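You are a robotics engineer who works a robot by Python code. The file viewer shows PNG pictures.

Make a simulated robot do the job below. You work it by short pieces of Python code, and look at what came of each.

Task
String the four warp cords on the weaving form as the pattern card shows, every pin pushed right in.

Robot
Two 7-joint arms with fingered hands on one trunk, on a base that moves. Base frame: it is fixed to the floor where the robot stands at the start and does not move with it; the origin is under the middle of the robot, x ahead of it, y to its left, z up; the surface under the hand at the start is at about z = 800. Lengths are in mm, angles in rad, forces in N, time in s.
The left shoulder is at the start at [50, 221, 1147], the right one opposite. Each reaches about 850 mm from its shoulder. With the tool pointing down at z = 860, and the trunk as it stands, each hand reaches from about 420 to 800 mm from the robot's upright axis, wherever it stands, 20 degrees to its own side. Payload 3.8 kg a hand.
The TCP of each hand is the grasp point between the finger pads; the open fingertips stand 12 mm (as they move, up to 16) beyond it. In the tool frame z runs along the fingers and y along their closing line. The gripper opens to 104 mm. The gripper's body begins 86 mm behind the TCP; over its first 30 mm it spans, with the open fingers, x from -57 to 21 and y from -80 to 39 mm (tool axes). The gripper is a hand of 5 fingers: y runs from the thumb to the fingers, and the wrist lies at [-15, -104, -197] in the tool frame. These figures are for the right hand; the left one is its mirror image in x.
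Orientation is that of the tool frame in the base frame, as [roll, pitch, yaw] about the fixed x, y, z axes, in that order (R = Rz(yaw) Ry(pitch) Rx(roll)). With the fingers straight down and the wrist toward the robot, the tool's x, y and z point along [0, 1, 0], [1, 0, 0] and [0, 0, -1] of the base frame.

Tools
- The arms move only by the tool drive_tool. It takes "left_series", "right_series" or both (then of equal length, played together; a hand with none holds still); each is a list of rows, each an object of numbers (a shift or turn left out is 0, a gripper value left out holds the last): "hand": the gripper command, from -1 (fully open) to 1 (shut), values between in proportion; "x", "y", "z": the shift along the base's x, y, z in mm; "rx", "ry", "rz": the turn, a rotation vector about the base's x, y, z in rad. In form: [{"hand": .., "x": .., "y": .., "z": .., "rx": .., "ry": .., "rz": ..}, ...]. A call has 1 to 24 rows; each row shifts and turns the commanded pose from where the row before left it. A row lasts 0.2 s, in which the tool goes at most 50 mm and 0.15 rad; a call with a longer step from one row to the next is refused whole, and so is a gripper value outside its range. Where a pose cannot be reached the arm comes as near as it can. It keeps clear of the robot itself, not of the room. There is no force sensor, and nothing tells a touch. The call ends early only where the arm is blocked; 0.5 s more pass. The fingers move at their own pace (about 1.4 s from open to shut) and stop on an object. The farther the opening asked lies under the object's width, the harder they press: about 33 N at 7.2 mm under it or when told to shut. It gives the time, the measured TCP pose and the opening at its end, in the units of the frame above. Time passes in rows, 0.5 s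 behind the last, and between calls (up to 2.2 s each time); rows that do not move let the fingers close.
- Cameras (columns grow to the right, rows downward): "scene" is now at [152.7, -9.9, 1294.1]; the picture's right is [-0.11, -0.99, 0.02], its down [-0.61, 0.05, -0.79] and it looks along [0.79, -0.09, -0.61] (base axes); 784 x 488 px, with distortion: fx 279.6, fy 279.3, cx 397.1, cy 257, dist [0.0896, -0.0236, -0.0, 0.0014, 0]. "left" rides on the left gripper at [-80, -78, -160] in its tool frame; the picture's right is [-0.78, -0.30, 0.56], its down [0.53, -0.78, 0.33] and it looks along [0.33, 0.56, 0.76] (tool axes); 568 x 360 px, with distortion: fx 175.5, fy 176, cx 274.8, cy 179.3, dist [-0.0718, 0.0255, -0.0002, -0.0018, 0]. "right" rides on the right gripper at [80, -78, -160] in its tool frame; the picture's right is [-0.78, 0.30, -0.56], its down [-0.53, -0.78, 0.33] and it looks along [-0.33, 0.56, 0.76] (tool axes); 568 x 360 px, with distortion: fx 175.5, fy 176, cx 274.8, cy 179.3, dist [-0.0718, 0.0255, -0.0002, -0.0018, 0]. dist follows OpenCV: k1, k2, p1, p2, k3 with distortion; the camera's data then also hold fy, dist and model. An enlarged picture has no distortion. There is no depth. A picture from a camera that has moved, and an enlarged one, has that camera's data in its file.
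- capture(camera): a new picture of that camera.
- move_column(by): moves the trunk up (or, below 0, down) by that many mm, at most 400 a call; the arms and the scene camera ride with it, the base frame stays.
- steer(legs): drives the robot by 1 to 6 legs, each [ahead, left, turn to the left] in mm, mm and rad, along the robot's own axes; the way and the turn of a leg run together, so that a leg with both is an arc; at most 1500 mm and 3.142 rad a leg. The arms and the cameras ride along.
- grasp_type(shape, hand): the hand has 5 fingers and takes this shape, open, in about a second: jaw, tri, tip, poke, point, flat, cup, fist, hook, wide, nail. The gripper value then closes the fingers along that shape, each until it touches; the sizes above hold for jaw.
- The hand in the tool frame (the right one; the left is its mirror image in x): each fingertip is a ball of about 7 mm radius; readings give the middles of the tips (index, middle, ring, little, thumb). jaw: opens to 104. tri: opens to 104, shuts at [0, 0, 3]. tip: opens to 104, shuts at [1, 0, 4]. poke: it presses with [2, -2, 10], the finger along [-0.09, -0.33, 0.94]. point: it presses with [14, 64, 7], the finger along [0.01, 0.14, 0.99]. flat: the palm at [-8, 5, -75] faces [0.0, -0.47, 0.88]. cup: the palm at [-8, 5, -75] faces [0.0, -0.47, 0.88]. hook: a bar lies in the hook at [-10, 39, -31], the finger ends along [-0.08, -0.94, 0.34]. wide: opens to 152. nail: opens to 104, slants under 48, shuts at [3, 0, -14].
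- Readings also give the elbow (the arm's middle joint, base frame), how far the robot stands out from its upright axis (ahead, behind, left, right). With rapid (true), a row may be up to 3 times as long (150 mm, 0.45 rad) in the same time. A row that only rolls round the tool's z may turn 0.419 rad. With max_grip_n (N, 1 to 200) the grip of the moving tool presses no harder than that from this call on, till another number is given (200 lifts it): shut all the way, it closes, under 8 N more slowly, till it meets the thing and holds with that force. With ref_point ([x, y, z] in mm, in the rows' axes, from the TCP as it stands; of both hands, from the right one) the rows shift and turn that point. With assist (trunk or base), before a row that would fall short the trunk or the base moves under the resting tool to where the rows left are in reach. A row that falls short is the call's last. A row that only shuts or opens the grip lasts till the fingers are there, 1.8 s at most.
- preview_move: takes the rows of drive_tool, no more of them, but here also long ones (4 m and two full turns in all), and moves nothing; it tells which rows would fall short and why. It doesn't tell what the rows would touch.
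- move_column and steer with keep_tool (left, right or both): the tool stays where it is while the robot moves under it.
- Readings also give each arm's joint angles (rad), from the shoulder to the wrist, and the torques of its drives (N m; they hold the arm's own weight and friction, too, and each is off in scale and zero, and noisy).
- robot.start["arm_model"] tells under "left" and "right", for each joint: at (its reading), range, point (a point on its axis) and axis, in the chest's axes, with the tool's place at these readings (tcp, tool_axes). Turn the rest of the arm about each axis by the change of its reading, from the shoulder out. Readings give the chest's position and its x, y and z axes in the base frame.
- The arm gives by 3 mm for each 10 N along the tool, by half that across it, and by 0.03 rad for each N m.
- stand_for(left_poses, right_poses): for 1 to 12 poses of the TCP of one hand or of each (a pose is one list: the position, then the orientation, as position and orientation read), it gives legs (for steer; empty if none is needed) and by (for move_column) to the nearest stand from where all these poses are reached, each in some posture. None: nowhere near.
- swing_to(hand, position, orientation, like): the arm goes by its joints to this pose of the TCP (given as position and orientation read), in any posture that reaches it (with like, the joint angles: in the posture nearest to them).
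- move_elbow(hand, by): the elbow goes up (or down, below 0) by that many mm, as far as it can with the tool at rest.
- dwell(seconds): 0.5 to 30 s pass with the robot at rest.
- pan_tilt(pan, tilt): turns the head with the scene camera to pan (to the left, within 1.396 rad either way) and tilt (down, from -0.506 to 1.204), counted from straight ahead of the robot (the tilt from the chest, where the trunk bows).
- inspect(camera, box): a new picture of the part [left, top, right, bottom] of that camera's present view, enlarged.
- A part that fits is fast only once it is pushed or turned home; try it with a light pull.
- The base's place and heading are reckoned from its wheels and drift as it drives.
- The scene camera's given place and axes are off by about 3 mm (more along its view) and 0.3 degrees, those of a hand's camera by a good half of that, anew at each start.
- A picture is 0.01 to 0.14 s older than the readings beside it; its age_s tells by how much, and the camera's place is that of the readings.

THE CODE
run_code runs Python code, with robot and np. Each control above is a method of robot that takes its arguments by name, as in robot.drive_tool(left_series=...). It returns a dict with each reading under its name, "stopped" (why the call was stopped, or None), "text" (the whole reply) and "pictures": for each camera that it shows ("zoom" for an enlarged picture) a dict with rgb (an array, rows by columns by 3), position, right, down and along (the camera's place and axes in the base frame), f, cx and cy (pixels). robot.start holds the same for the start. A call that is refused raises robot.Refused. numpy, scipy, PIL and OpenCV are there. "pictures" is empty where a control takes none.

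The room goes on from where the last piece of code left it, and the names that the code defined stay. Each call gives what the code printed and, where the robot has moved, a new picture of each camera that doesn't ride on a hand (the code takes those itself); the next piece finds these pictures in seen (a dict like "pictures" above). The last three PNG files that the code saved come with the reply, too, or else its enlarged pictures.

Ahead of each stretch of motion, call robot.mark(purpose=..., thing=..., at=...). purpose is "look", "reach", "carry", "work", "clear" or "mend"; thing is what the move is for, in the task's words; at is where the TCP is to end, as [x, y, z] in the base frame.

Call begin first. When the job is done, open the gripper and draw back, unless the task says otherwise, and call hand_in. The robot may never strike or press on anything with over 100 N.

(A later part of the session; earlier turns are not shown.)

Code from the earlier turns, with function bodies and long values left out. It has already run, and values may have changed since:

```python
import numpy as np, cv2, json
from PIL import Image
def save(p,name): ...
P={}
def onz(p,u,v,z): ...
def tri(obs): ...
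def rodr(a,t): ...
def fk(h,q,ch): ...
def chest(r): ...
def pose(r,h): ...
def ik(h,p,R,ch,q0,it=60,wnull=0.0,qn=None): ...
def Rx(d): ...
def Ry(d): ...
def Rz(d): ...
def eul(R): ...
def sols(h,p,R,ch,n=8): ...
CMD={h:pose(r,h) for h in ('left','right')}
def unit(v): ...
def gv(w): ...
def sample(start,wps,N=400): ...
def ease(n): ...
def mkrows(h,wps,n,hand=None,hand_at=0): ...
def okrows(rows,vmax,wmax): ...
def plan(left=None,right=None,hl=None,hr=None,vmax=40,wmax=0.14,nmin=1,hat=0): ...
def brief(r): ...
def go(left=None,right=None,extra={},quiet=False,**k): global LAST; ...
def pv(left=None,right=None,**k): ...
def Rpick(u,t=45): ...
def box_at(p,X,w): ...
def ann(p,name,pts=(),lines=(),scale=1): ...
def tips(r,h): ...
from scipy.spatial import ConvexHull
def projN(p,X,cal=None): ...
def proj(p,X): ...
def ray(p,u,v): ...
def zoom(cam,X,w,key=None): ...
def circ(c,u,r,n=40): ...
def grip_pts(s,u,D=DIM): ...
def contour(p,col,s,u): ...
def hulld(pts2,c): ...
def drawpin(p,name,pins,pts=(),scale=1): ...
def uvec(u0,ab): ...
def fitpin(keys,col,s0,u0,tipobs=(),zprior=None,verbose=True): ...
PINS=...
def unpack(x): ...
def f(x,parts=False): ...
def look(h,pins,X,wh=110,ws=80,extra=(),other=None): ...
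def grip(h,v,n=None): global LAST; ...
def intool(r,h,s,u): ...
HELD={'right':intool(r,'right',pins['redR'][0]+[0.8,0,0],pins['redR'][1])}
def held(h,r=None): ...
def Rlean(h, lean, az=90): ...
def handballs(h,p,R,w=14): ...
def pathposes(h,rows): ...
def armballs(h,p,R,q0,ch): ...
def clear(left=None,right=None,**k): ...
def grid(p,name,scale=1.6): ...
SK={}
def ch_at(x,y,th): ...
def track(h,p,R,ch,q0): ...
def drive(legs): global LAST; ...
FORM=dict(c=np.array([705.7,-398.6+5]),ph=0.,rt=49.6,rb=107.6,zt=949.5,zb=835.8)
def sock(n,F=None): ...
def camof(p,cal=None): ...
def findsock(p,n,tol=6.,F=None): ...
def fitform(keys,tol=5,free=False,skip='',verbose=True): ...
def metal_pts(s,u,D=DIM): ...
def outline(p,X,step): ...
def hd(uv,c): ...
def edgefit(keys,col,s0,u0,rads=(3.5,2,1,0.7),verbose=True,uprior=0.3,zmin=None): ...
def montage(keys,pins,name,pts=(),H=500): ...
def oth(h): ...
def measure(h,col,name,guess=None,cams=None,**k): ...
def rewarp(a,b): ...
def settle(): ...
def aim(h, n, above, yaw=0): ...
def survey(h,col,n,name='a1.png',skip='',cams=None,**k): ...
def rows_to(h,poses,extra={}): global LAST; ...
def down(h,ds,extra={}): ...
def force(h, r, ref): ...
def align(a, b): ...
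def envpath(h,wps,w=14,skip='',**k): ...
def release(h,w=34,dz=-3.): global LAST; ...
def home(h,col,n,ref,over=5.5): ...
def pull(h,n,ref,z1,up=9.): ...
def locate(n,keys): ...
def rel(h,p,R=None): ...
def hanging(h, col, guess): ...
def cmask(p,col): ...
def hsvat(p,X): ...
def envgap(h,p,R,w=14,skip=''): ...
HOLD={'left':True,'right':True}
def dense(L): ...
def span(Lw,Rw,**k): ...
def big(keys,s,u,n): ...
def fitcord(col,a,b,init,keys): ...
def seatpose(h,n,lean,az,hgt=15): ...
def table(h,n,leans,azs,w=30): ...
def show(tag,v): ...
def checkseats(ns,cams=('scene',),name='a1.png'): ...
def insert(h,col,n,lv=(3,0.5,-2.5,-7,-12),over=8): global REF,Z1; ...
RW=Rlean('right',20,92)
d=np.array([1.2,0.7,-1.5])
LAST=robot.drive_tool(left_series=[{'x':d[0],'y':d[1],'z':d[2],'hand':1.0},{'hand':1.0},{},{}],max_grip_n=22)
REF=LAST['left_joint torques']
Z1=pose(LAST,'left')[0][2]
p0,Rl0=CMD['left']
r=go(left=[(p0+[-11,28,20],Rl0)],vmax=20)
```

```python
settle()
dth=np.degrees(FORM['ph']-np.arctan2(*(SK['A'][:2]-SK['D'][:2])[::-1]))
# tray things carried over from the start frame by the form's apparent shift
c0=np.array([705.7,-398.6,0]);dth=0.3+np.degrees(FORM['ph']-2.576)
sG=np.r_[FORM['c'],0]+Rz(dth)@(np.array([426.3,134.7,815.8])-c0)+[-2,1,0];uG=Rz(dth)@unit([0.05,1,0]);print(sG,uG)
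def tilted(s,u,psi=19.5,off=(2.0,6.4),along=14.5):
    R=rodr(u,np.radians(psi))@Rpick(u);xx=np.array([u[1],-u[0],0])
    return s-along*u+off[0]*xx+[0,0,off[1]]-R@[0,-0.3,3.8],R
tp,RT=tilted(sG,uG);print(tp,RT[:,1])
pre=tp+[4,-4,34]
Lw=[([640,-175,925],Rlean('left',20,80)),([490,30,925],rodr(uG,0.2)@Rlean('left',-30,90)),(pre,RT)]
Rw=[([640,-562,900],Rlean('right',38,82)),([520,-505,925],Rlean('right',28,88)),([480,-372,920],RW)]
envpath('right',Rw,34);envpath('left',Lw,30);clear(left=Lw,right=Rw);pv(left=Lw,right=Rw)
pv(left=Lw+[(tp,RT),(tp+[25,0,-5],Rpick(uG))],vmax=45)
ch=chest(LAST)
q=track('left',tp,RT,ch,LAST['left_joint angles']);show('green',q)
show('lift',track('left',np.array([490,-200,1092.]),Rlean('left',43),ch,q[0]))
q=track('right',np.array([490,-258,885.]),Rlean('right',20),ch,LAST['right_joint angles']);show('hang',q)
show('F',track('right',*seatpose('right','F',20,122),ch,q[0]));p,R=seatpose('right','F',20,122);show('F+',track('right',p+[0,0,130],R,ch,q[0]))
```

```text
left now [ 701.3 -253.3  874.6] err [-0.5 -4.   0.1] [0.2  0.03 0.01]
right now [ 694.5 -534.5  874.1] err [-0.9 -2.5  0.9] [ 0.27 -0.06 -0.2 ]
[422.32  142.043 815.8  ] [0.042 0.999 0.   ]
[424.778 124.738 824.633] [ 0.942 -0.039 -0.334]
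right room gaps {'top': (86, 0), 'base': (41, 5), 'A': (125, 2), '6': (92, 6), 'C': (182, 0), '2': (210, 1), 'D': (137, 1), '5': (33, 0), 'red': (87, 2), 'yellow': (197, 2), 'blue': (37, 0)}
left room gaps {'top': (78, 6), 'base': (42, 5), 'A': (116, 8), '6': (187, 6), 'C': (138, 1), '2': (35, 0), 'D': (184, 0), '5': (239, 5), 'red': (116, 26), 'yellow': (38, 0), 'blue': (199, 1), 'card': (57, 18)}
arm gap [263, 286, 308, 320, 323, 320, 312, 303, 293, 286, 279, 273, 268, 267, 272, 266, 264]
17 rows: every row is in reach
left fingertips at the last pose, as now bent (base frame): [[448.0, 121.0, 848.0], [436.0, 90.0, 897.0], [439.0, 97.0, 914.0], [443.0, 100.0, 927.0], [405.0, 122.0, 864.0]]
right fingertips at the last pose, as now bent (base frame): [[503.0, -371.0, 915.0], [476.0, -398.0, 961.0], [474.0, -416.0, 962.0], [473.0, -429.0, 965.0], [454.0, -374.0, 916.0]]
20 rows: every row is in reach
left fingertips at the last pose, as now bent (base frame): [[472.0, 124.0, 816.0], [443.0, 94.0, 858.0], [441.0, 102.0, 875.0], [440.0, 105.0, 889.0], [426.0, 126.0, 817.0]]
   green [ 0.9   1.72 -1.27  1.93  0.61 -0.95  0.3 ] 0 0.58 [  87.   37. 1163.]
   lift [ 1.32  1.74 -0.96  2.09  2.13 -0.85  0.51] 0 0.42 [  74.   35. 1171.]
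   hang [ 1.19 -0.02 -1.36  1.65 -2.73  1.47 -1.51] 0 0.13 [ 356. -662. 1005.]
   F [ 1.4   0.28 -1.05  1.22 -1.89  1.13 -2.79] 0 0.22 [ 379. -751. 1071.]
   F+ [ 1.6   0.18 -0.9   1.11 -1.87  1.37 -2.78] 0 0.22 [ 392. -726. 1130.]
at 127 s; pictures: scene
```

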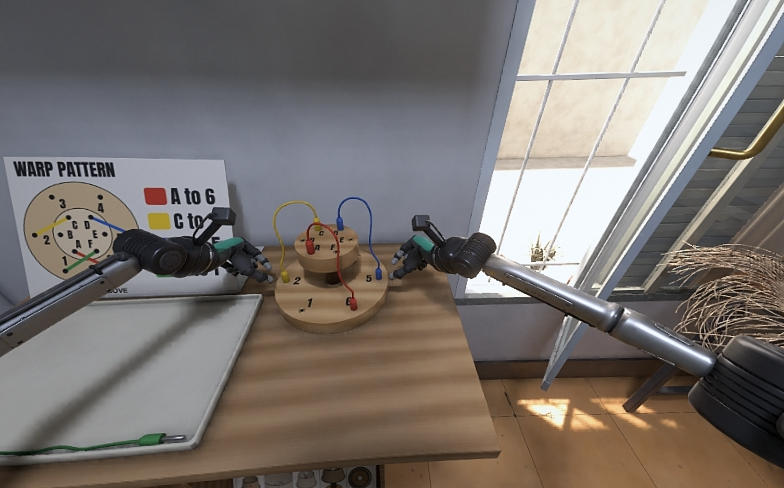

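```python
robot.mark(purpose='reach',thing='green cord, left pin',at=pre.round().tolist())
r=go(left=Lw,right=Rw,hl=gv(21));settle()
def rimlines(s,u,dx=(-17,-10.7),z=818.5):
    xx=np.array([u[1],-u[0],0]);v=unit([0.033-0.008,1,0]);b=s-14.5*u
    return [np.array([np.r_[(b+d*xx+t*v)[:2],z] for t in (-50,50)]) for d in dx]
def drawall(p,name,s,u,h='left',scale=1.6):
    L=rimlines(*GREEN0)
    for X in (grip_pts(s,u),metal_pts(s,u)):
        v=ConvexHull(projN(p,X)).vertices;L.append(X[np.r_[v,v[0]]])
    ann(p,name,[(t,7) for t in tips(LAST,h)],L,scale)
GREEN0=(sG,uG)
zoom('left',sG+[0,-10,15],130,'h');zoom('right',sG,70,'o')
drawall(P['h'],'a1.png',sG,uG);drawall(P['o'],'a2.png',sG,uG)
```

```text
t 131.0 stopped None base [43.7, -477.9, 0.017] chest [58.3, -477.6, 1150.4]
left [428.6 120.1 857.5] err [-0.2 -0.6 -1.1] [ 0.09  0.16 -0.17] w 21.1 idx [-0.2, 18.3, 4.4] th [0.2, -17.4, 2.7] 
   q [0.867, 1.77, -1.157, 1.983, 0.691, -0.988, 0.244] el [79.6, 37.9, 1174.9] tq [7.51, 10.47, 8.25, -2.02, -0.5, 0.06, 0.05]
right [ 478.9 -372.7  919.4] err [-1.1 -0.7 -0.6] [-0.13  0.3   0.18] w 34.9 idx [0.2, 23.4, 3.3] th [-0.2, -25.1, 2.2] 
   q [1.244, 0.38, -1.304, 2.061, -2.562, 1.492, -1.539] el [356.0, -778.4, 1023.5] tq [10.26, -1.44, 7.58, 2.16, -0.54, -0.46, -0.03]
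left now [427.2 118.6 858.5] err [-1.6 -2.2 -0.1] [-0.01  0.   -0.18]
right now [ 480.  -374.3  919.9] err [ 0.  -2.3 -0.1] [-0.14  0.21  0.11]
at 131 s; pictures: scene, a1.png, a2.png
```

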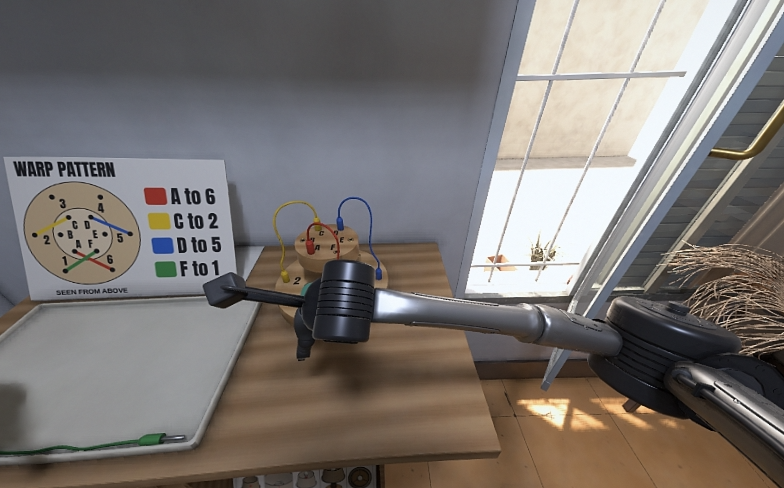

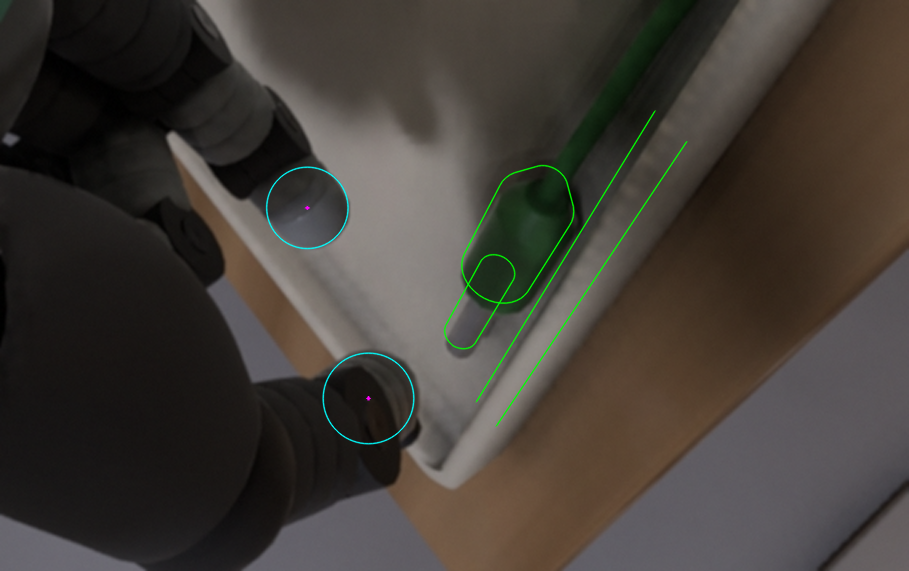

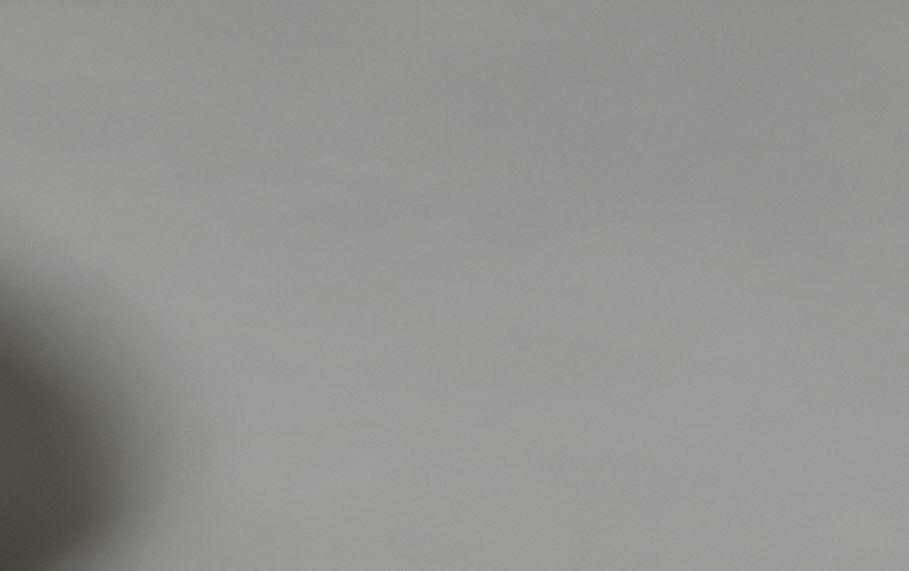

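```python
a=onz(P['h'],461.5/1.6,341.5/1.6,815.8);b=onz(P['h'],545/1.6,199/1.6,815.8)
print(a,b,np.linalg.norm(a-b),sG+25.5*uG,sG-30.5*uG)
s2,u2=edgefit(['h'],'green',sG+[-1.5,0,0],uG,rads=(2,1,0.7),uprior=2)
sG=np.array([(a+(b-a)*25.5/56)[0],sG[1]+0.5,815.8]);print(sG);GREEN0=(sG,uG)
drawall(P['h'],'a2.png',sG,uG)
tp,RT=tilted(sG,uG,off=(2.0,6.8))
t=rel('left',tp);robot.mark(purpose='reach',thing='green cord, left pin',at=tp.round().tolist())
REF=LAST['left_joint torques']
r=go(left=[(t[0]+[0.5,-0.5,10],t[1]),t],vmax=12);settle();print('F',force('left',r,REF),tips(LAST,'left'))
zoom('left',sG+[0,-14,5],110,'h');drawall(P['h'],'a1.png',sG,uG)
```

```text
[422.274 170.565 815.8  ] [419.909 115.245 815.8  ] 55.37068154006194 [423.386 167.521 815.8  ] [421.044 111.57  815.8  ]
edge green sh [420.4 142.7 816.8] u [ 0.044  0.999 -0.006] tip [421.7 171.6 816.6] n [('l', 0, 92), ('l', 1, 34)] res 0.09
[421.197 142.543 815.8  ]
t 132.0 stopped None base [43.7, -477.9, 0.017] chest [58.3, -477.7, 1150.5]
left [424.4 124.7 823.3] err [-0.8 -2.7 -1.8] [-0.03  0.02 -0.09] w 21.1 idx [-0.2, 17.0, 4.7] th [0.2, -17.4, 2.7] 
   q [0.827, 1.726, -1.203, 1.932, 0.609, -0.935, 0.316] el [84.5, 36.3, 1169.1] tq [5.74, 10.26, 6.03, -1.43, -0.14, 0.21, 0.18]
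right [ 478.9 -372.8  919.5] err [-1.1 -0.8 -0.5] [-0.01  0.3   0.24] w 34.9 idx [0.2, 23.4, 3.3] th [-0.2, -25.1, 2.2] 
   q [1.243, 0.382, -1.304, 2.061, -2.564, 1.491, -1.538] el [356.0, -778.4, 1023.5] tq [10.51, -0.68, 7.78, 2.49, -0.48, -0.42, -0.11]
left now [424.7 123.7 825.4] err [-0.5 -3.7  0.2] [-0.   -0.21 -0.12]
right now [ 480.  -374.5  920.1] err [ 0.  -2.5  0.1] [-0.06  0.19  0.11]
F [ 0.2 -0.5  4.5] [array([439.757, 126.266, 816.475]), array([407.829, 126.535, 829.439])]
at 132 s; pictures: scene, a2.png, a1.png
```

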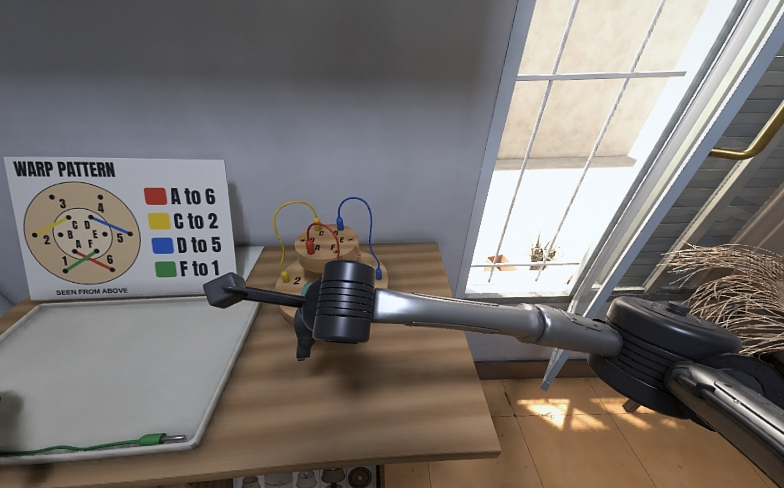

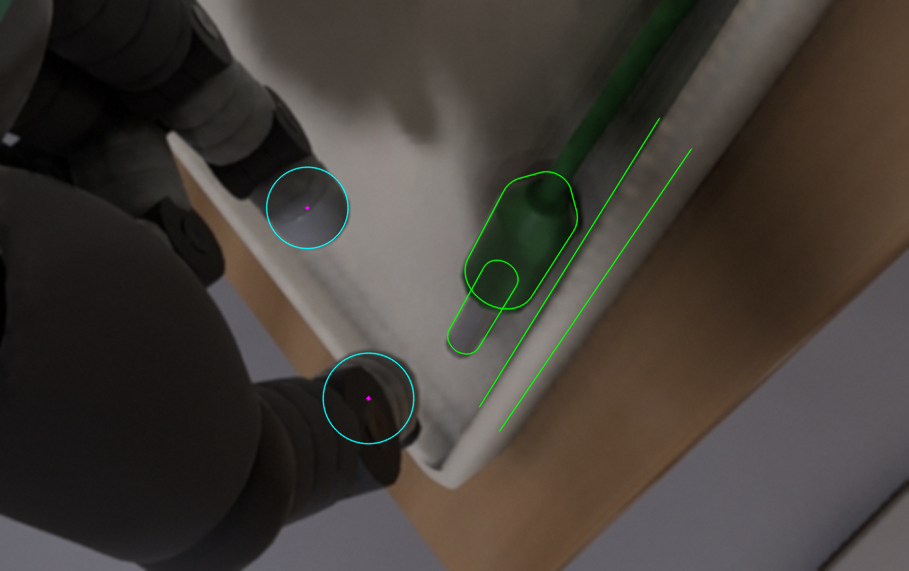

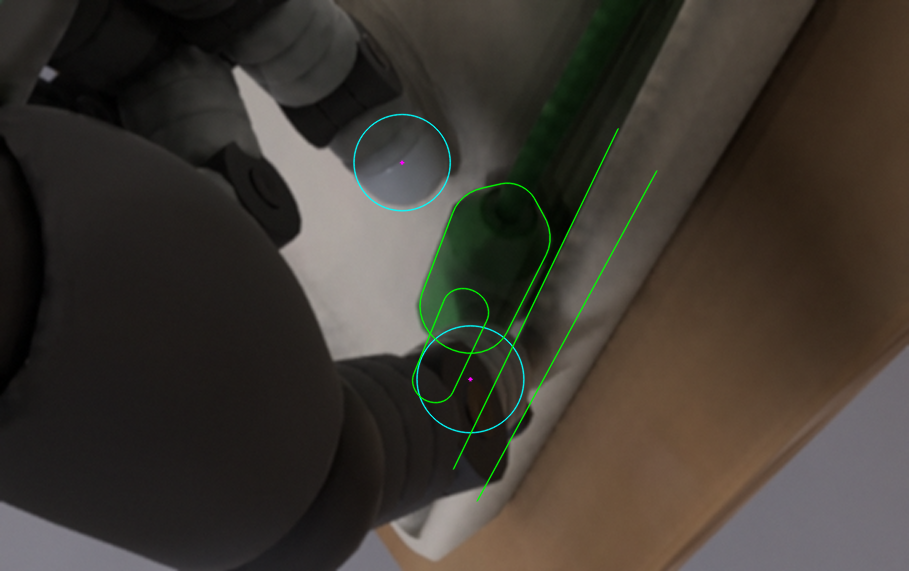

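```python
LAST=robot.drive_tool(left_series=[{'hand':1.0},{},{}],max_grip_n=9);brief(LAST);settle();print(tips(LAST,'left'))
zoom('left',sG+[0,-14,5],90,'h');P['h']['rgb']=(255*(P['h']['rgb']/255.)**0.65).astype(np.uint8);drawall(P['h'],'a1.png',sG,uG)
```

```text
t 133.3 stopped None base [43.7, -477.9, 0.017] chest [58.1, -478.3, 1150.5]
left [425.1 124.9 824.8] err [-0.1 -2.5 -0.3] [ 0.15  0.   -0.17] w 6.0 idx [-2.1, 4.5, 2.2] th [2.0, -7.3, 2.4] 
   q [0.829, 1.724, -1.201, 1.93, 0.611, -0.937, 0.311] el [84.5, 36.3, 1169.1] tq [5.18, 9.92, 5.09, -1.22, 0.35, 0.14, 0.23]
right [ 479.4 -373.3  919.3] err [-0.6 -1.3 -0.7] [-0.01  0.3   0.24] w 34.9 idx [0.2, 23.4, 3.3] th [-0.2, -25.1, 2.2] 
   q [1.243, 0.382, -1.304, 2.061, -2.564, 1.491, -1.538] el [356.0, -778.4, 1023.5] tq [10.51, -0.82, 7.79, 2.49, -0.52, -0.41, -0.04]
left now [425.8 123.1 825. ] err [ 0.5 -4.4 -0.2] [ 0.11 -0.08 -0.16]
right now [ 478.8 -374.4  920.3] err [-1.2 -2.4  0.3] [-0.04  0.15  0.15]
[array([428.993, 122.995, 820.586]), array([418.927, 126.475, 827.117])]
at 133 s; pictures: scene, a1.png
```

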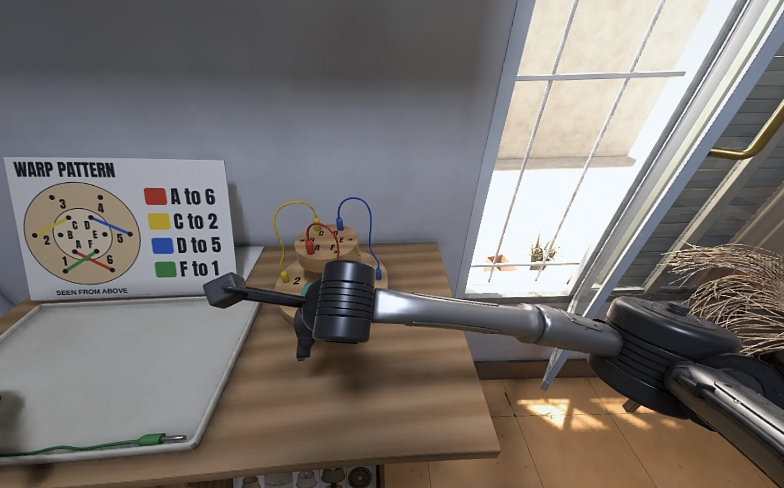

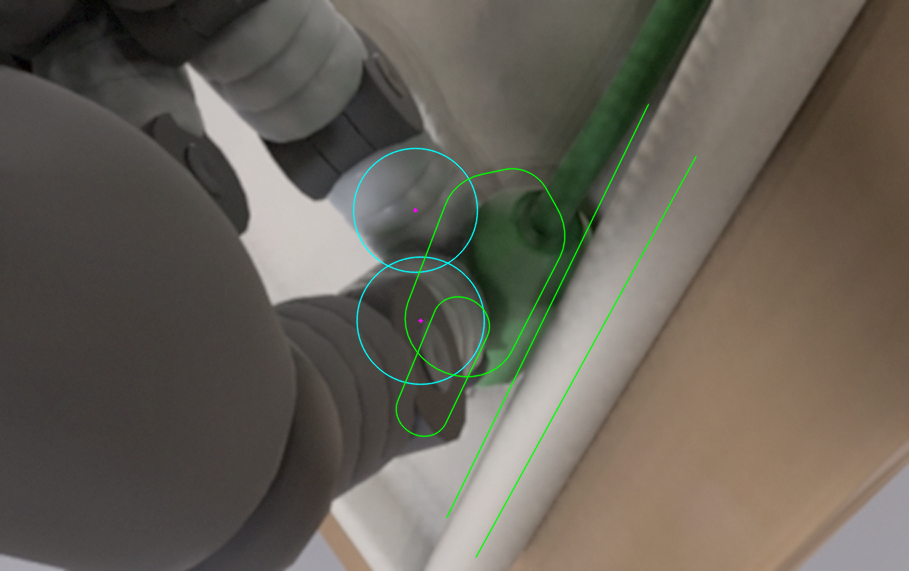

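```python
sG=sG+[-3,0,0];xx=np.array([uG[1],-uG[0],0]);ax0=sG-15*uG
IDX=np.array([-0.2,19.0,4.3])
def idxpose(dx,z,R=RT):return np.r_[(ax0+dx*xx)[:2],z]-R@IDX
robot.mark(purpose='mend',thing='green cord, left pin against the tray rim',at=idxpose(-9,834).round().tolist())
p0=CMD['left'][0];t=rel('left',idxpose(-9,835))
r=go(left=[(p0+[-2,0,12],RT),(t[0]+[8,0,2],RT),t],hl=gv(24),hat=1,vmax=14,extra=dict(max_grip_n=22));settle();print(tips(LAST,'left'))
def lookG(name='a1.png',s=None,u=None,w=100):
    s=sG if s is None else s;u=uG if u is None else u
    zoom('left',s-14*u+[0,0,5],w,'h');P['hg']=dict(P['h'],rgb=(255*(P['h']['rgb']/255.)**0.65).astype(np.uint8));drawall(P['hg'],name,s,u)
lookG()
```

```text
t 134.6 stopped None base [43.7, -477.9, 0.017] chest [56.5, -477.7, 1153.8]
left [388.8 127.2 843.4] err [-2.3 -2.9 -1.1] [-0.14 -0.12 -0.13] w 24.3 idx [-0.1, 18.8, 3.8] th [0.2, -20.0, 2.9] 
   q [0.923, 1.859, -1.319, 2.042, 0.613, -0.901, 0.325] el [55.2, 32.5, 1190.1] tq [5.39, 10.4, 7.16, -2.45, -0.41, 0.12, 0.05]
right [ 479.4 -372.8  919.2] err [-0.6 -0.8 -0.8] [-0.01  0.3   0.24] w 34.9 idx [0.2, 23.4, 3.3] th [-0.2, -25.1, 2.2] 
   q [1.237, 0.382, -1.309, 2.058, -2.567, 1.482, -1.538] el [354.7, -776.8, 1024.9] tq [10.84, -0.6, 7.81, 2.73, -0.49, -0.34, -0.07]
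left now [389.4 127.  844.3] err [-1.7 -3.1 -0.2] [-0.05 -0.11 -0.2 ]
right now [ 478.8 -373.   919.1] err [-1.2 -1.  -0.9] [-0.13  0.23  0.04]
[array([406.35 , 128.835, 835.486]), array([370.05 , 130.067, 849.166])]
at 135 s; pictures: scene, a1.png
```

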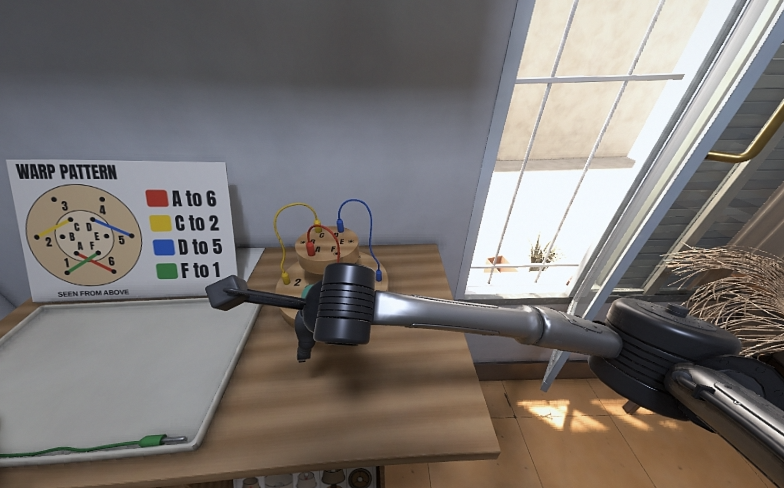

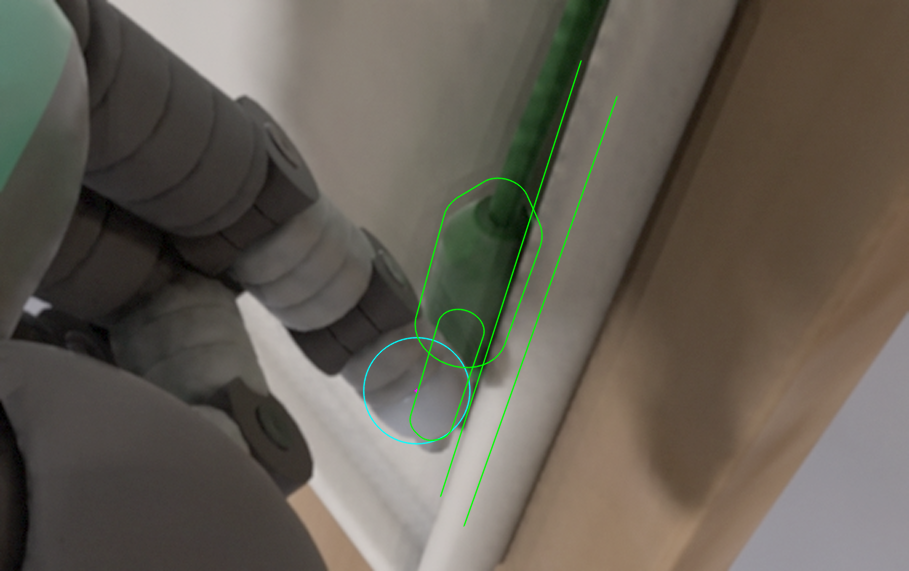

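```python
ax0=sG-13.5*uG;ax0[0]=417.7;poses=[]
for th in (48,60,75,90,105,120,135):
    xp=14*np.radians(th-48);rho=12.3
    poses.append(rel('left',idxpose(xp-rho*np.cos(np.radians(th)),max(815.8+rho*np.sin(np.radians(th)),825.7))))
first=(poses[0][0]+[-0.7,0,4],RT)
robot.mark(purpose='mend',thing='green cord, left pin: roll it off the rim',at=poses[-1][0].round().tolist())
r=rows_to('left',[first,poses[0],poses[0]]+poses[1:]);settle();print(tips(LAST,'left'))
lookG(s=sG+21*xx+[0,2,0],w=120)
```

```text
t 136.7 stopped None base [43.7, -477.9, 0.017] chest [56.8, -477.7, 1153.7]
left [431.  125.  833.8] err [-1.3 -3.7 -1.4] [ 0.02  0.14 -0.09] w 27.4 idx [0.5, 20.0, 4.2] th [0.2, -20.0, 2.9] 
   q [0.927, 1.709, -1.262, 1.916, 0.637, -0.958, 0.264] el [88.1, 35.3, 1163.0] tq [7.87, 11.22, 7.78, -1.84, -0.61, 0.1, 0.07]
right [ 479.6 -372.8  919.2] err [-0.4 -0.8 -0.8] [-0.01  0.3   0.24] w 34.9 idx [0.2, 23.4, 3.3] th [-0.2, -25.1, 2.2] 
   q [1.237, 0.382, -1.309, 2.058, -2.567, 1.484, -1.538] el [354.7, -776.8, 1024.9] tq [10.59, -1.24, 7.69, 2.83, -0.51, -0.4, -0.07]
left now [431.4 124.6 834.6] err [-0.9 -4.1 -0.6] [-0.11  0.08 -0.12]
right now [ 479. -373.  919.] err [-1. -1. -1.] [-0.13  0.22  0.04]
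[array([449.536, 127.104, 825.469]), array([412.071, 127.645, 839.537])]
at 137 s; pictures: scene, a1.png
```

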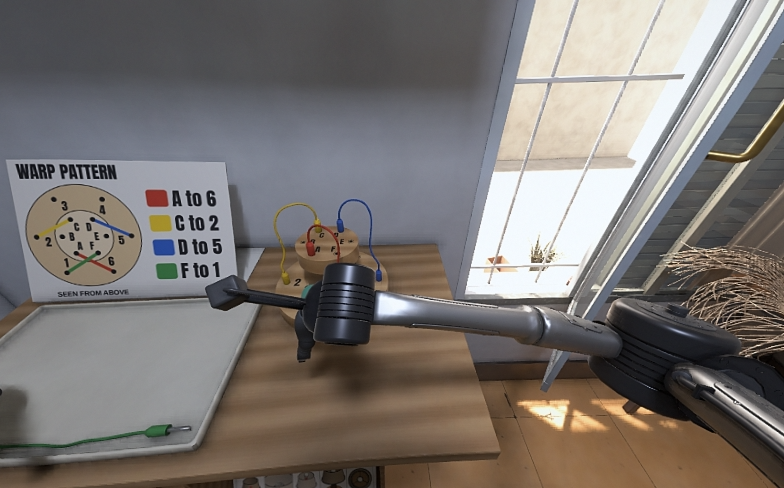

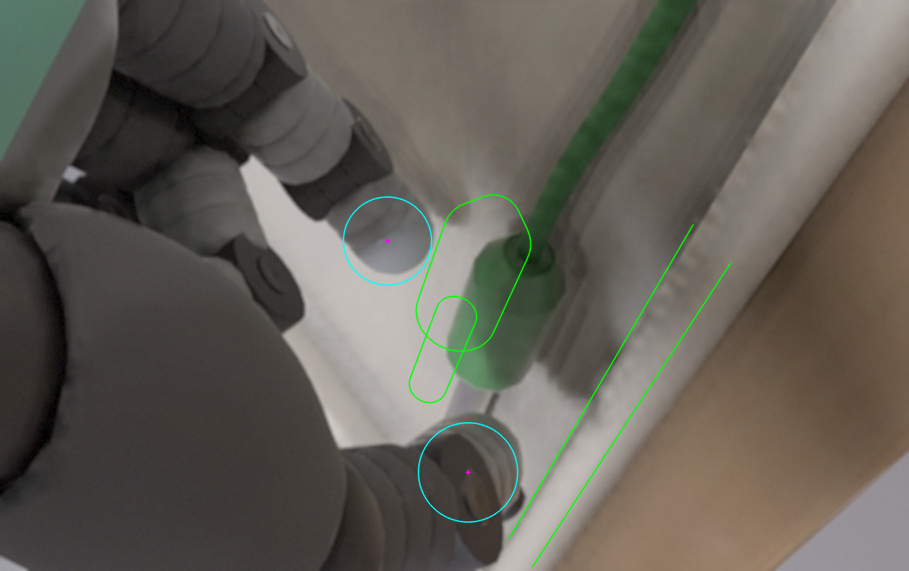

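```python
b=onz(P['h'],530/1.6,257/1.6,815.8);c=onz(P['h'],487/1.6,352/1.6,815.8);print('neck',b,'shoulder',c)
def fitflat(k,s0,u0,col='green'):
    p=P[k];s0=np.array(s0,float)
    s,u=edgefit([k],col,s0,u0,rads=(3,2,1,0.7),uprior=0.5)
    o,Rc=camof(p);m=s-10*u;m2=o+(m-o)*(815.8-o[2])/(m[2]-o[2]);u=unit([u[0],u[1],0]);return m2+10*u,u
s2,u2=fitflat('h',c,unit(c-b));print(s2,u2)
lookG(s=s2,u=u2,w=100)
col,s,u=PINS['greenR'];X=onz(dict(seen['scene'],cam='scene'),170,430,815.8);zoom('scene',X,110,'s');sR,uR_=fitflat('s',X,[0,-1,0]);print(sR,uR_);drawpin(P['s'],'a2.png',[(sR,uR_)])
```

```text
neck [429.598 114.358 815.8  ] shoulder [430.711 144.077 815.8  ]
edge green sh [430.1 141.8 816.8] u [ 0.029  0.999 -0.025] tip [430.9 170.8 816.1] n [('l', 0, 76), ('l', 1, 24)] res 0.08
[430.855 144.031 815.8  ] [0.029 1.    0.   ]
edge green sh [ 420.4 -177.2  823.1] u [-0.029 -1.     0.01 ] tip [ 419.5 -206.2  823.4] n [('s', 0, 118), ('s', 1, 52)] res 0.11
[ 423.767 -172.324  815.8  ] [-0.029 -1.     0.   ]
at 137 s; pictures: a1.png, a2.png
```

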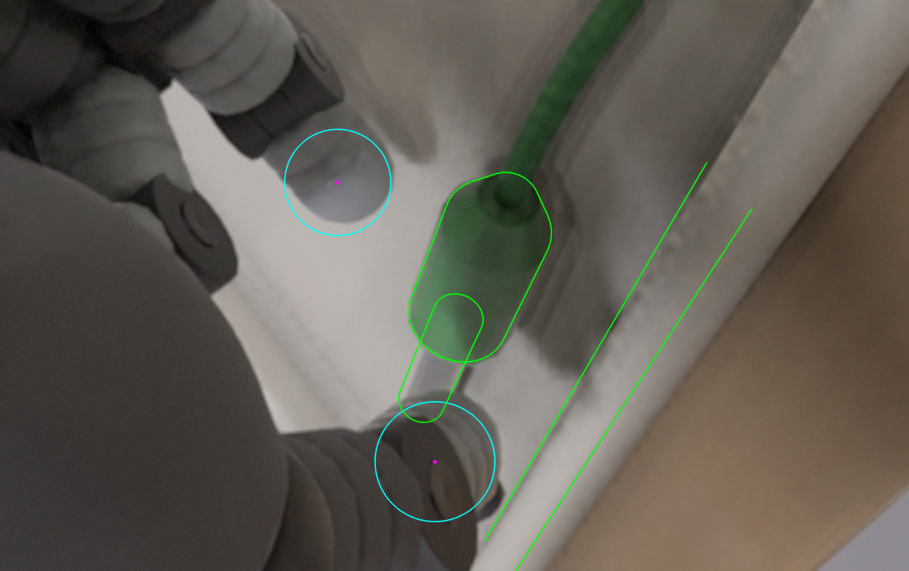

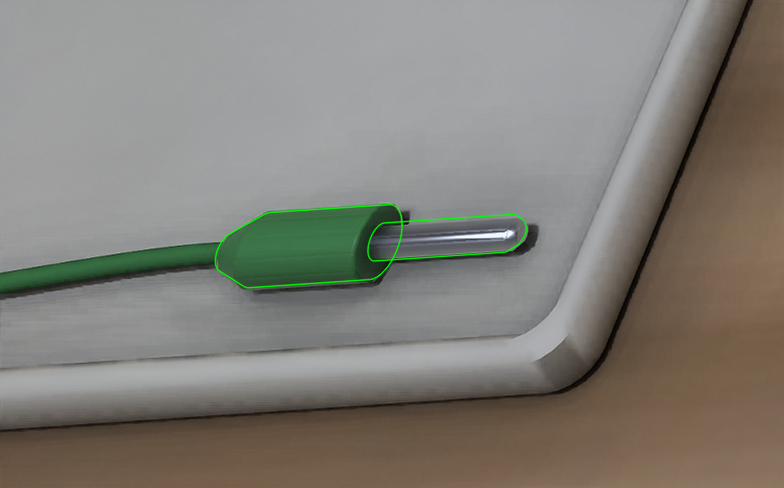

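```python
sG,uG=s2,u2
tp,RT2=tilted(sG,uG,psi=10,off=(1.0,3.0),along=15)
t=rel('left',tp,RT2);robot.mark(purpose='reach',thing='green cord, left pin',at=tp.round().tolist())
p0=CMD['left'][0];Rm=rodr(uG,np.radians(-6))@RT
r=go(left=[(t[0]+[0,0,7.5],Rm),t],hl=gv(19),vmax=4,wmax=0.05);settle();print(tips(LAST,'left'),sG-15*uG)
lookG(w=90)
```

```text
t 138.4 stopped None base [43.8, -477.9, 0.017] chest [56.8, -478.0, 1153.8]
left [432.6 127.5 822.3] err [-0.4 -2.9  0.3] [-0.19  0.01  0.04] w 18.5 idx [0.5, 17.6, 3.8] th [2.2, -15.4, 2.1] 
   q [0.906, 1.749, -1.342, 1.948, 0.407, -0.834, 0.564] el [78.5, 35.2, 1171.7] tq [5.64, 10.38, 6.25, -2.22, -0.09, -0.05, 0.06]
right [ 479.6 -373.1  919.1] err [-0.4 -1.1 -0.9] [-0.01  0.3   0.24] w 34.9 idx [0.2, 23.4, 3.3] th [-0.2, -25.1, 2.2] 
   q [1.237, 0.382, -1.309, 2.056, -2.567, 1.482, -1.538] el [354.7, -776.8, 1024.9] tq [10.35, -0.97, 7.9, 2.55, -0.5, -0.32, -0.08]
left now [432.4 125.1 820.8] err [-0.6 -5.3 -1.2] [-0.26 -0.08 -0.1 ]
right now [ 479.  -373.3  918.9] err [-1.  -1.3 -1.1] [-0.12  0.24  0.03]
[array([449.431, 127.631, 815.45 ]), array([417.354, 128.66 , 823.496])] [430.418 129.037 815.8  ]
at 138 s; pictures: scene, a1.png
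```

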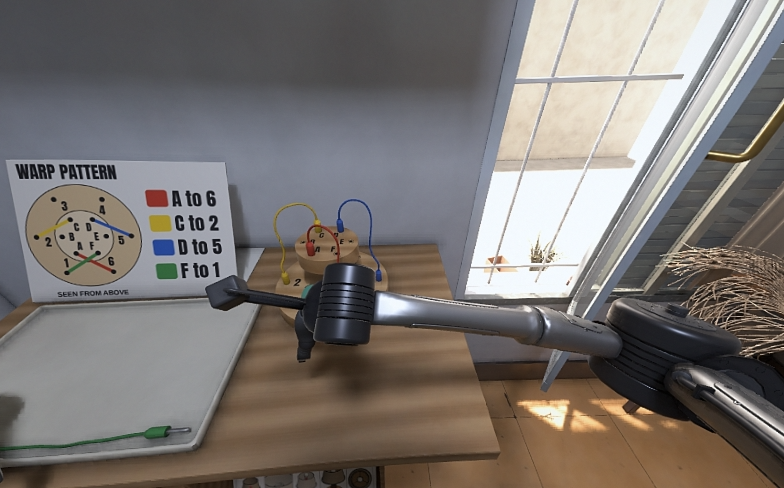

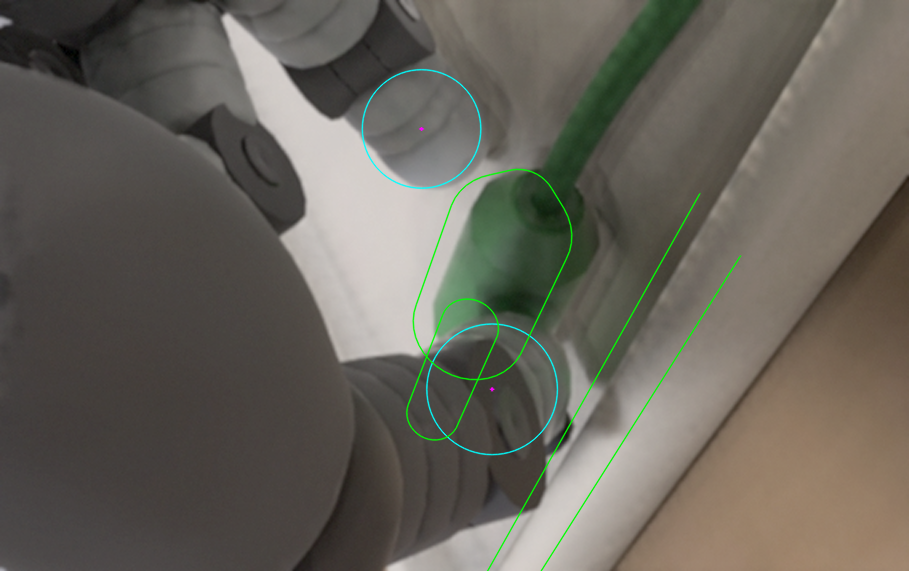

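```python
p0,Rg=CMD['left'];th0=np.radians(35);poses=[]
for th in np.radians([50,65,80,95,110]):
    dx=14*(th-th0)+14*(np.cos(th0)-np.cos(th));dz=14*(np.sin(th)-np.sin(th0))-0.7
    poses.append((p0+dx*xx+[0,0,dz],Rg))
pe=poses[-1][0]
poses+=[(pe+[0,0,6],Rg),(pe+[-8,0,12],rodr(uG,np.radians(-4))@Rg),(pe+[-19,0,12],rodr(uG,np.radians(-10))@Rg)]
robot.mark(purpose='mend',thing='green cord, left pin: roll it off the rim',at=poses[-1][0].round().tolist())
r=rows_to('left',poses);settle();print(tips(LAST,'left'))
lookG(s=sG+16*xx,w=120)
```

```text
t 140.5 stopped None base [43.7, -477.9, 0.017] chest [56.5, -477.6, 1153.8]
left [445.6 127.4 838.9] err [-2.9 -1.6  0.5] [-0.08 -0.1   0.2 ] w 16.9 idx [0.5, 17.6, 3.8] th [0.3, -16.5, 2.5] 
   q [0.909, 1.789, -1.375, 1.988, 0.18, -0.782, 0.838] el [70.7, 35.5, 1177.1] tq [6.73, 10.31, 7.65, -1.91, -0.52, -0.14, 0.03]
right [ 478.3 -372.4  919.5] err [-1.7 -0.4 -0.5] [-0.01  0.3   0.24] w 34.9 idx [0.2, 23.4, 3.3] th [-0.2, -25.1, 2.2] 
   q [1.237, 0.382, -1.309, 2.056, -2.567, 1.482, -1.538] el [354.7, -776.8, 1024.9] tq [10.82, -1.05, 7.6, 2.58, -0.52, -0.28, -0.02]
left now [446.8 126.1 839.1] err [-1.7 -2.8  0.6] [ 0.05 -0.19  0.09]
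right now [ 479.  -373.   918.9] err [-1.  -1.  -1.1] [-0.14  0.23  0.04]
[array([464.515, 128.707, 836.788]), array([430.396, 128.584, 837.452])]
at 142 s; pictures: scene, a1.png
```

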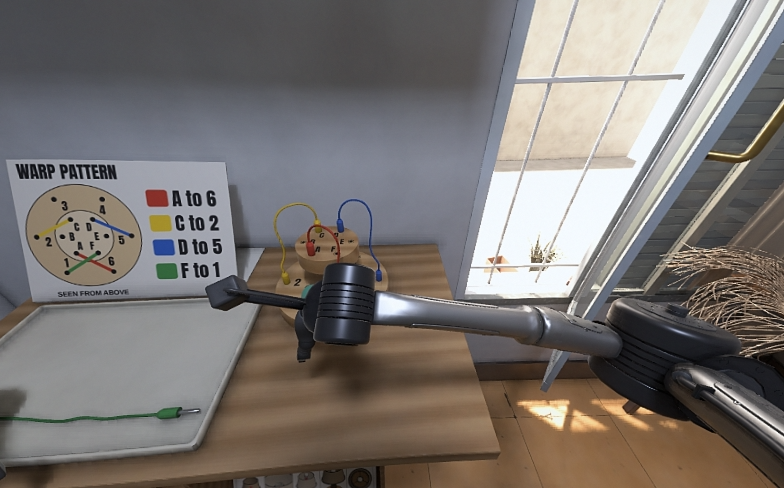

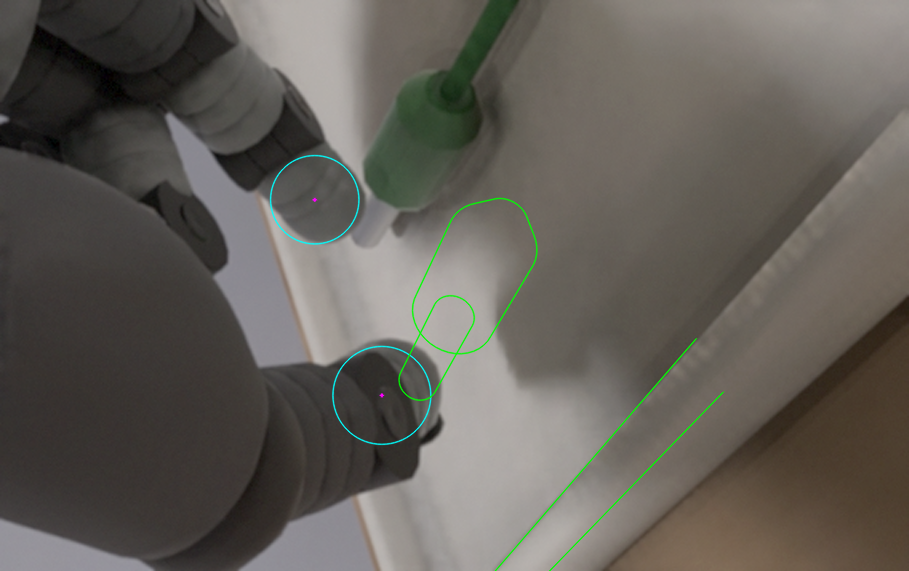

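```python
settle()
X=onz(P['h'],402/1.6,177/1.6,815.8);zoom('left',X+[0,-14,0],100,'h')
sG,uG=fitflat('h',X,[0.03,1,0]);print(sG,uG)
lookG('a2.png',w=110)
RpL=Rpick(uG);g=sG-14.5*uG+[0,0,1.0];tp=g-RpL@[0,0,3.6]
t=rel('left',tp,RpL);p0=CMD['left'][0]
robot.mark(purpose='reach',thing='green cord, left pin',at=tp.round().tolist())
r=go(left=[(np.r_[t[0][:2]-[4,0],p0[2]],RpL),(t[0]+[0,0,9],RpL),t],hl=gv(30),vmax=12);settle();print(tips(LAST,'left'),g)
lookG(w=100)
```

```text
left now [446.8 126.1 839.1] err [-1.7 -2.8  0.7] [ 0.05 -0.16  0.09]
right now [ 479. -373.  919.] err [-1. -1. -1.] [-0.13  0.23  0.04]
edge green sh [476.8 144.1 814.2] u [0.161 0.987 0.015] tip [481.4 172.7 814.6] n [('l', 0, 65), ('l', 1, 21)] res 0.08
[474.403 140.342 815.8  ] [0.161 0.987 0.   ]
t 144.2 stopped None base [43.7, -477.9, 0.017] chest [56.4, -478.2, 1153.8]
left [472.  124.2 818.6] err [-1.4 -2.1 -0.1] [0.09 0.01 0.01] w 27.0 idx [0.0, 21.7, 4.2] th [0.0, -22.8, 2.8] 
   q [0.89, 1.721, -1.381, 1.89, 0.099, -0.642, 0.815] el [84.1, 37.4, 1161.8] tq [5.58, 10.09, 5.92, -2.09, -0.24, 0.05, 0.19]
right [ 478.2 -372.9  919.7] err [-1.8 -0.9 -0.3] [-0.01  0.3   0.24] w 34.9 idx [0.2, 23.4, 3.3] th [-0.2, -25.1, 2.2] 
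   q [1.237, 0.382, -1.309, 2.056, -2.567, 1.482, -1.538] el [353.4, -776.3, 1026.5] tq [10.24, -0.82, 7.77, 2.35, -0.52, -0.42, -0.05]
left now [473.  122.7 819.2] err [-0.4 -3.6  0.5] [ 0.19 -0.07 -0.17]
right now [ 478.6 -373.4  919.2] err [-1.4 -1.4 -0.8] [-0.1   0.2   0.04]
[array([494.907, 122.116, 816.226]), array([450.844, 128.423, 817.18 ])] [472.072 126.031 816.8  ]
at 144 s; pictures: scene, a2.png, a1.png
```

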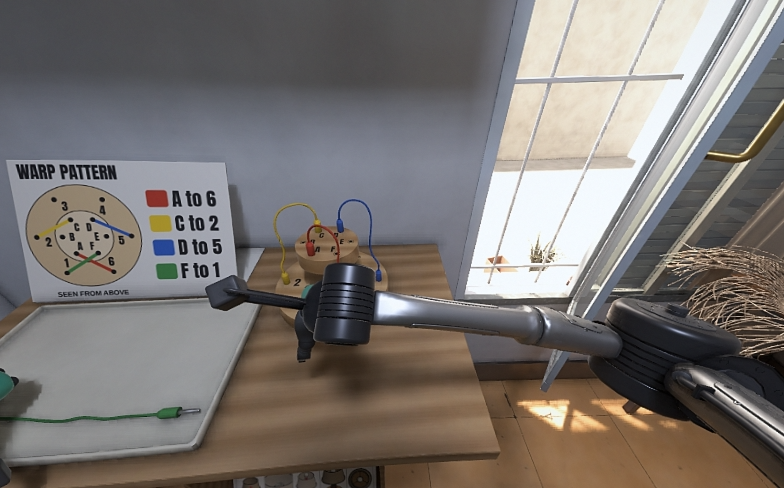

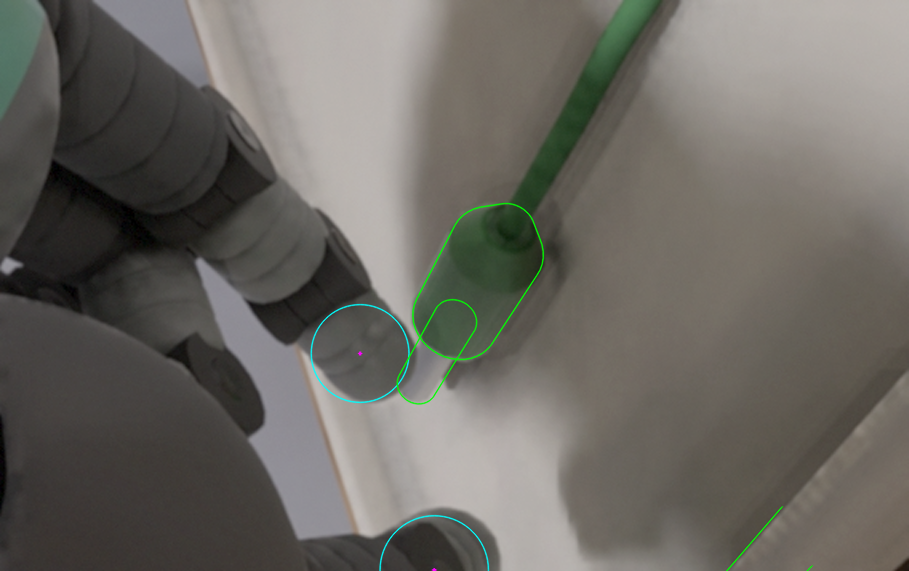

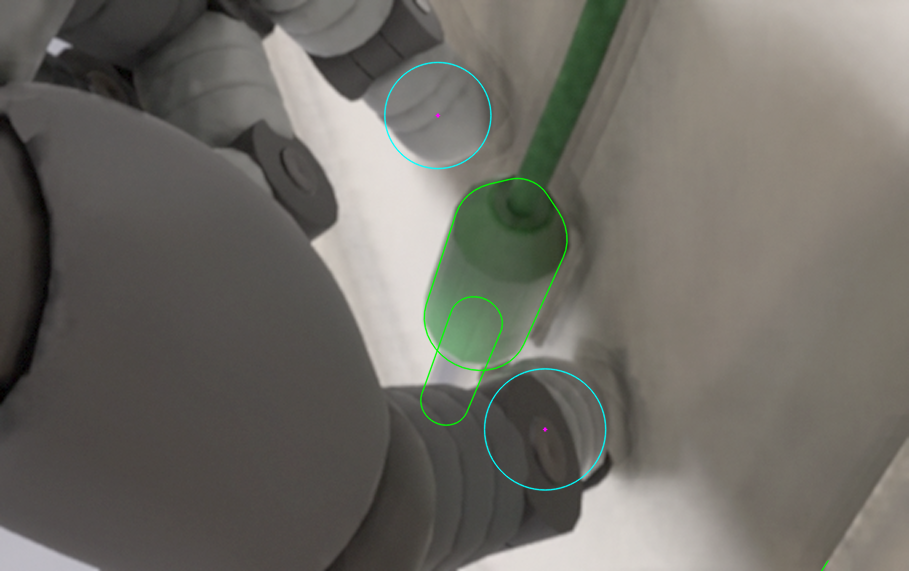

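```python
import inspect as _ins
robot.mark(purpose="reach",thing="green cord's left pin",at=[473,123,819])
grip('left',1.0,22)
settle()
print(LAST['text'])
HELD['left']=intool(LAST,'left',sG,uG); HOLD['left']=True
print(HELD['left'])
look('left',[(sG,uG)],sG-14.5*uG,other=70)
```

```text
t 144.9 stopped None base [43.7, -477.9, 0.017] chest [56.6, -478.1, 1153.8]
left [472.5 124.2 818.8] err [-0.9 -2.1  0.1] [ 0.08 -0.08  0.03] w 9.1 idx [-0.1, 16.4, 5.1] th [0.3, -12.5, 4.4] 
   q [0.89, 1.723, -1.379, 1.89, 0.096, -0.642, 0.819] el [84.1, 37.4, 1161.8] tq [5.45, 10.83, 5.4, -1.95, -0.04, 0.02, 0.17]
right [ 478.4 -372.8  919.5] err [-1.6 -0.8 -0.5] [-0.01  0.3   0.24] w 34.9 idx [0.2, 23.4, 3.3] th [-0.2, -25.1, 2.2] 
   q [1.237, 0.382, -1.309, 2.056, -2.567, 1.482, -1.538] el [354.4, -778.2, 1024.2] tq [10.62, -0.88, 7.89, 2.71, -0.52, -0.35, -0.06]
left now [473.6 122.8 819.5] err [ 0.2 -3.6  0.8] [ 0.2  -0.19 -0.2 ]
right now [ 478.9 -373.4  919. ] err [-1.1 -1.4 -1. ] [-0.11  0.23  0.04]
time_s: 144.9
left_position: [472.5, 124.2, 818.8]
left_orientation: [3.14, -0.787, 1.411]
left_gripper_width: 9.1
left_shape: tip
left_fingertips: [[-0.1, 16.4, 5.1], [8.0, -3.5, -47.1], [25.1, -7.1, -54.4], [35.6, -7.6, -61.9], [0.3, -12.5, 4.4]]
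left_joint angles: [0.89, 1.723, -1.379, 1.89, 0.096, -0.642, 0.819]
left_joint torques: [5.45, 10.83, 5.4, -1.95, -0.04, 0.02, 0.17]
left_elbow: [84.1, 37.4, 1161.8]
right_position: [478.4, -372.8, 919.5]
right_orientation: [-3.136, -0.349, 1.608]
right_gripper_width: 34.9
right_shape: tip
right_fingertips: [[0.2, 23.4, 3.3], [-7.5, -4.1, -47.6], [-25.0, -6.8, -55.6], [-36.6, -8.6, -61.9], [-0.2, -25.1, 2.2]]
right_joint angles: [1.237, 0.382, -1.309, 2.056, -2.567, 1.482, -1.538]
right_joint torques: [10.62, -0.88, 7.89, 2.71, -0.52, -0.35, -0.06]
right_elbow: [354.4, -778.2, 1024.2]
left joints allow a turn about the tool's z of: [0.175, -2.618]
trunk travel left (down, up): [-224.0, 232.0]
robot x, y, heading: [43.7, -477.9, 0.017]
stands out: [483.0, 342.0, 616.0, 365.0]
chest position: [56.6, -478.1, 1153.8]
chest axes: [[0.9901, 0.0118, -0.1396], [-0.0119, 0.9999, 0.0004], [0.1396, 0.0013, 0.9902]]
head pan, tilt: [-0.108, 0.515]
(array([ 9.664, -2.102, 15.   ]), array([ 0.704, -0.004,  0.71 ]))
at 145 s; pictures: scene, a1.png, a2.png, a3.png
```

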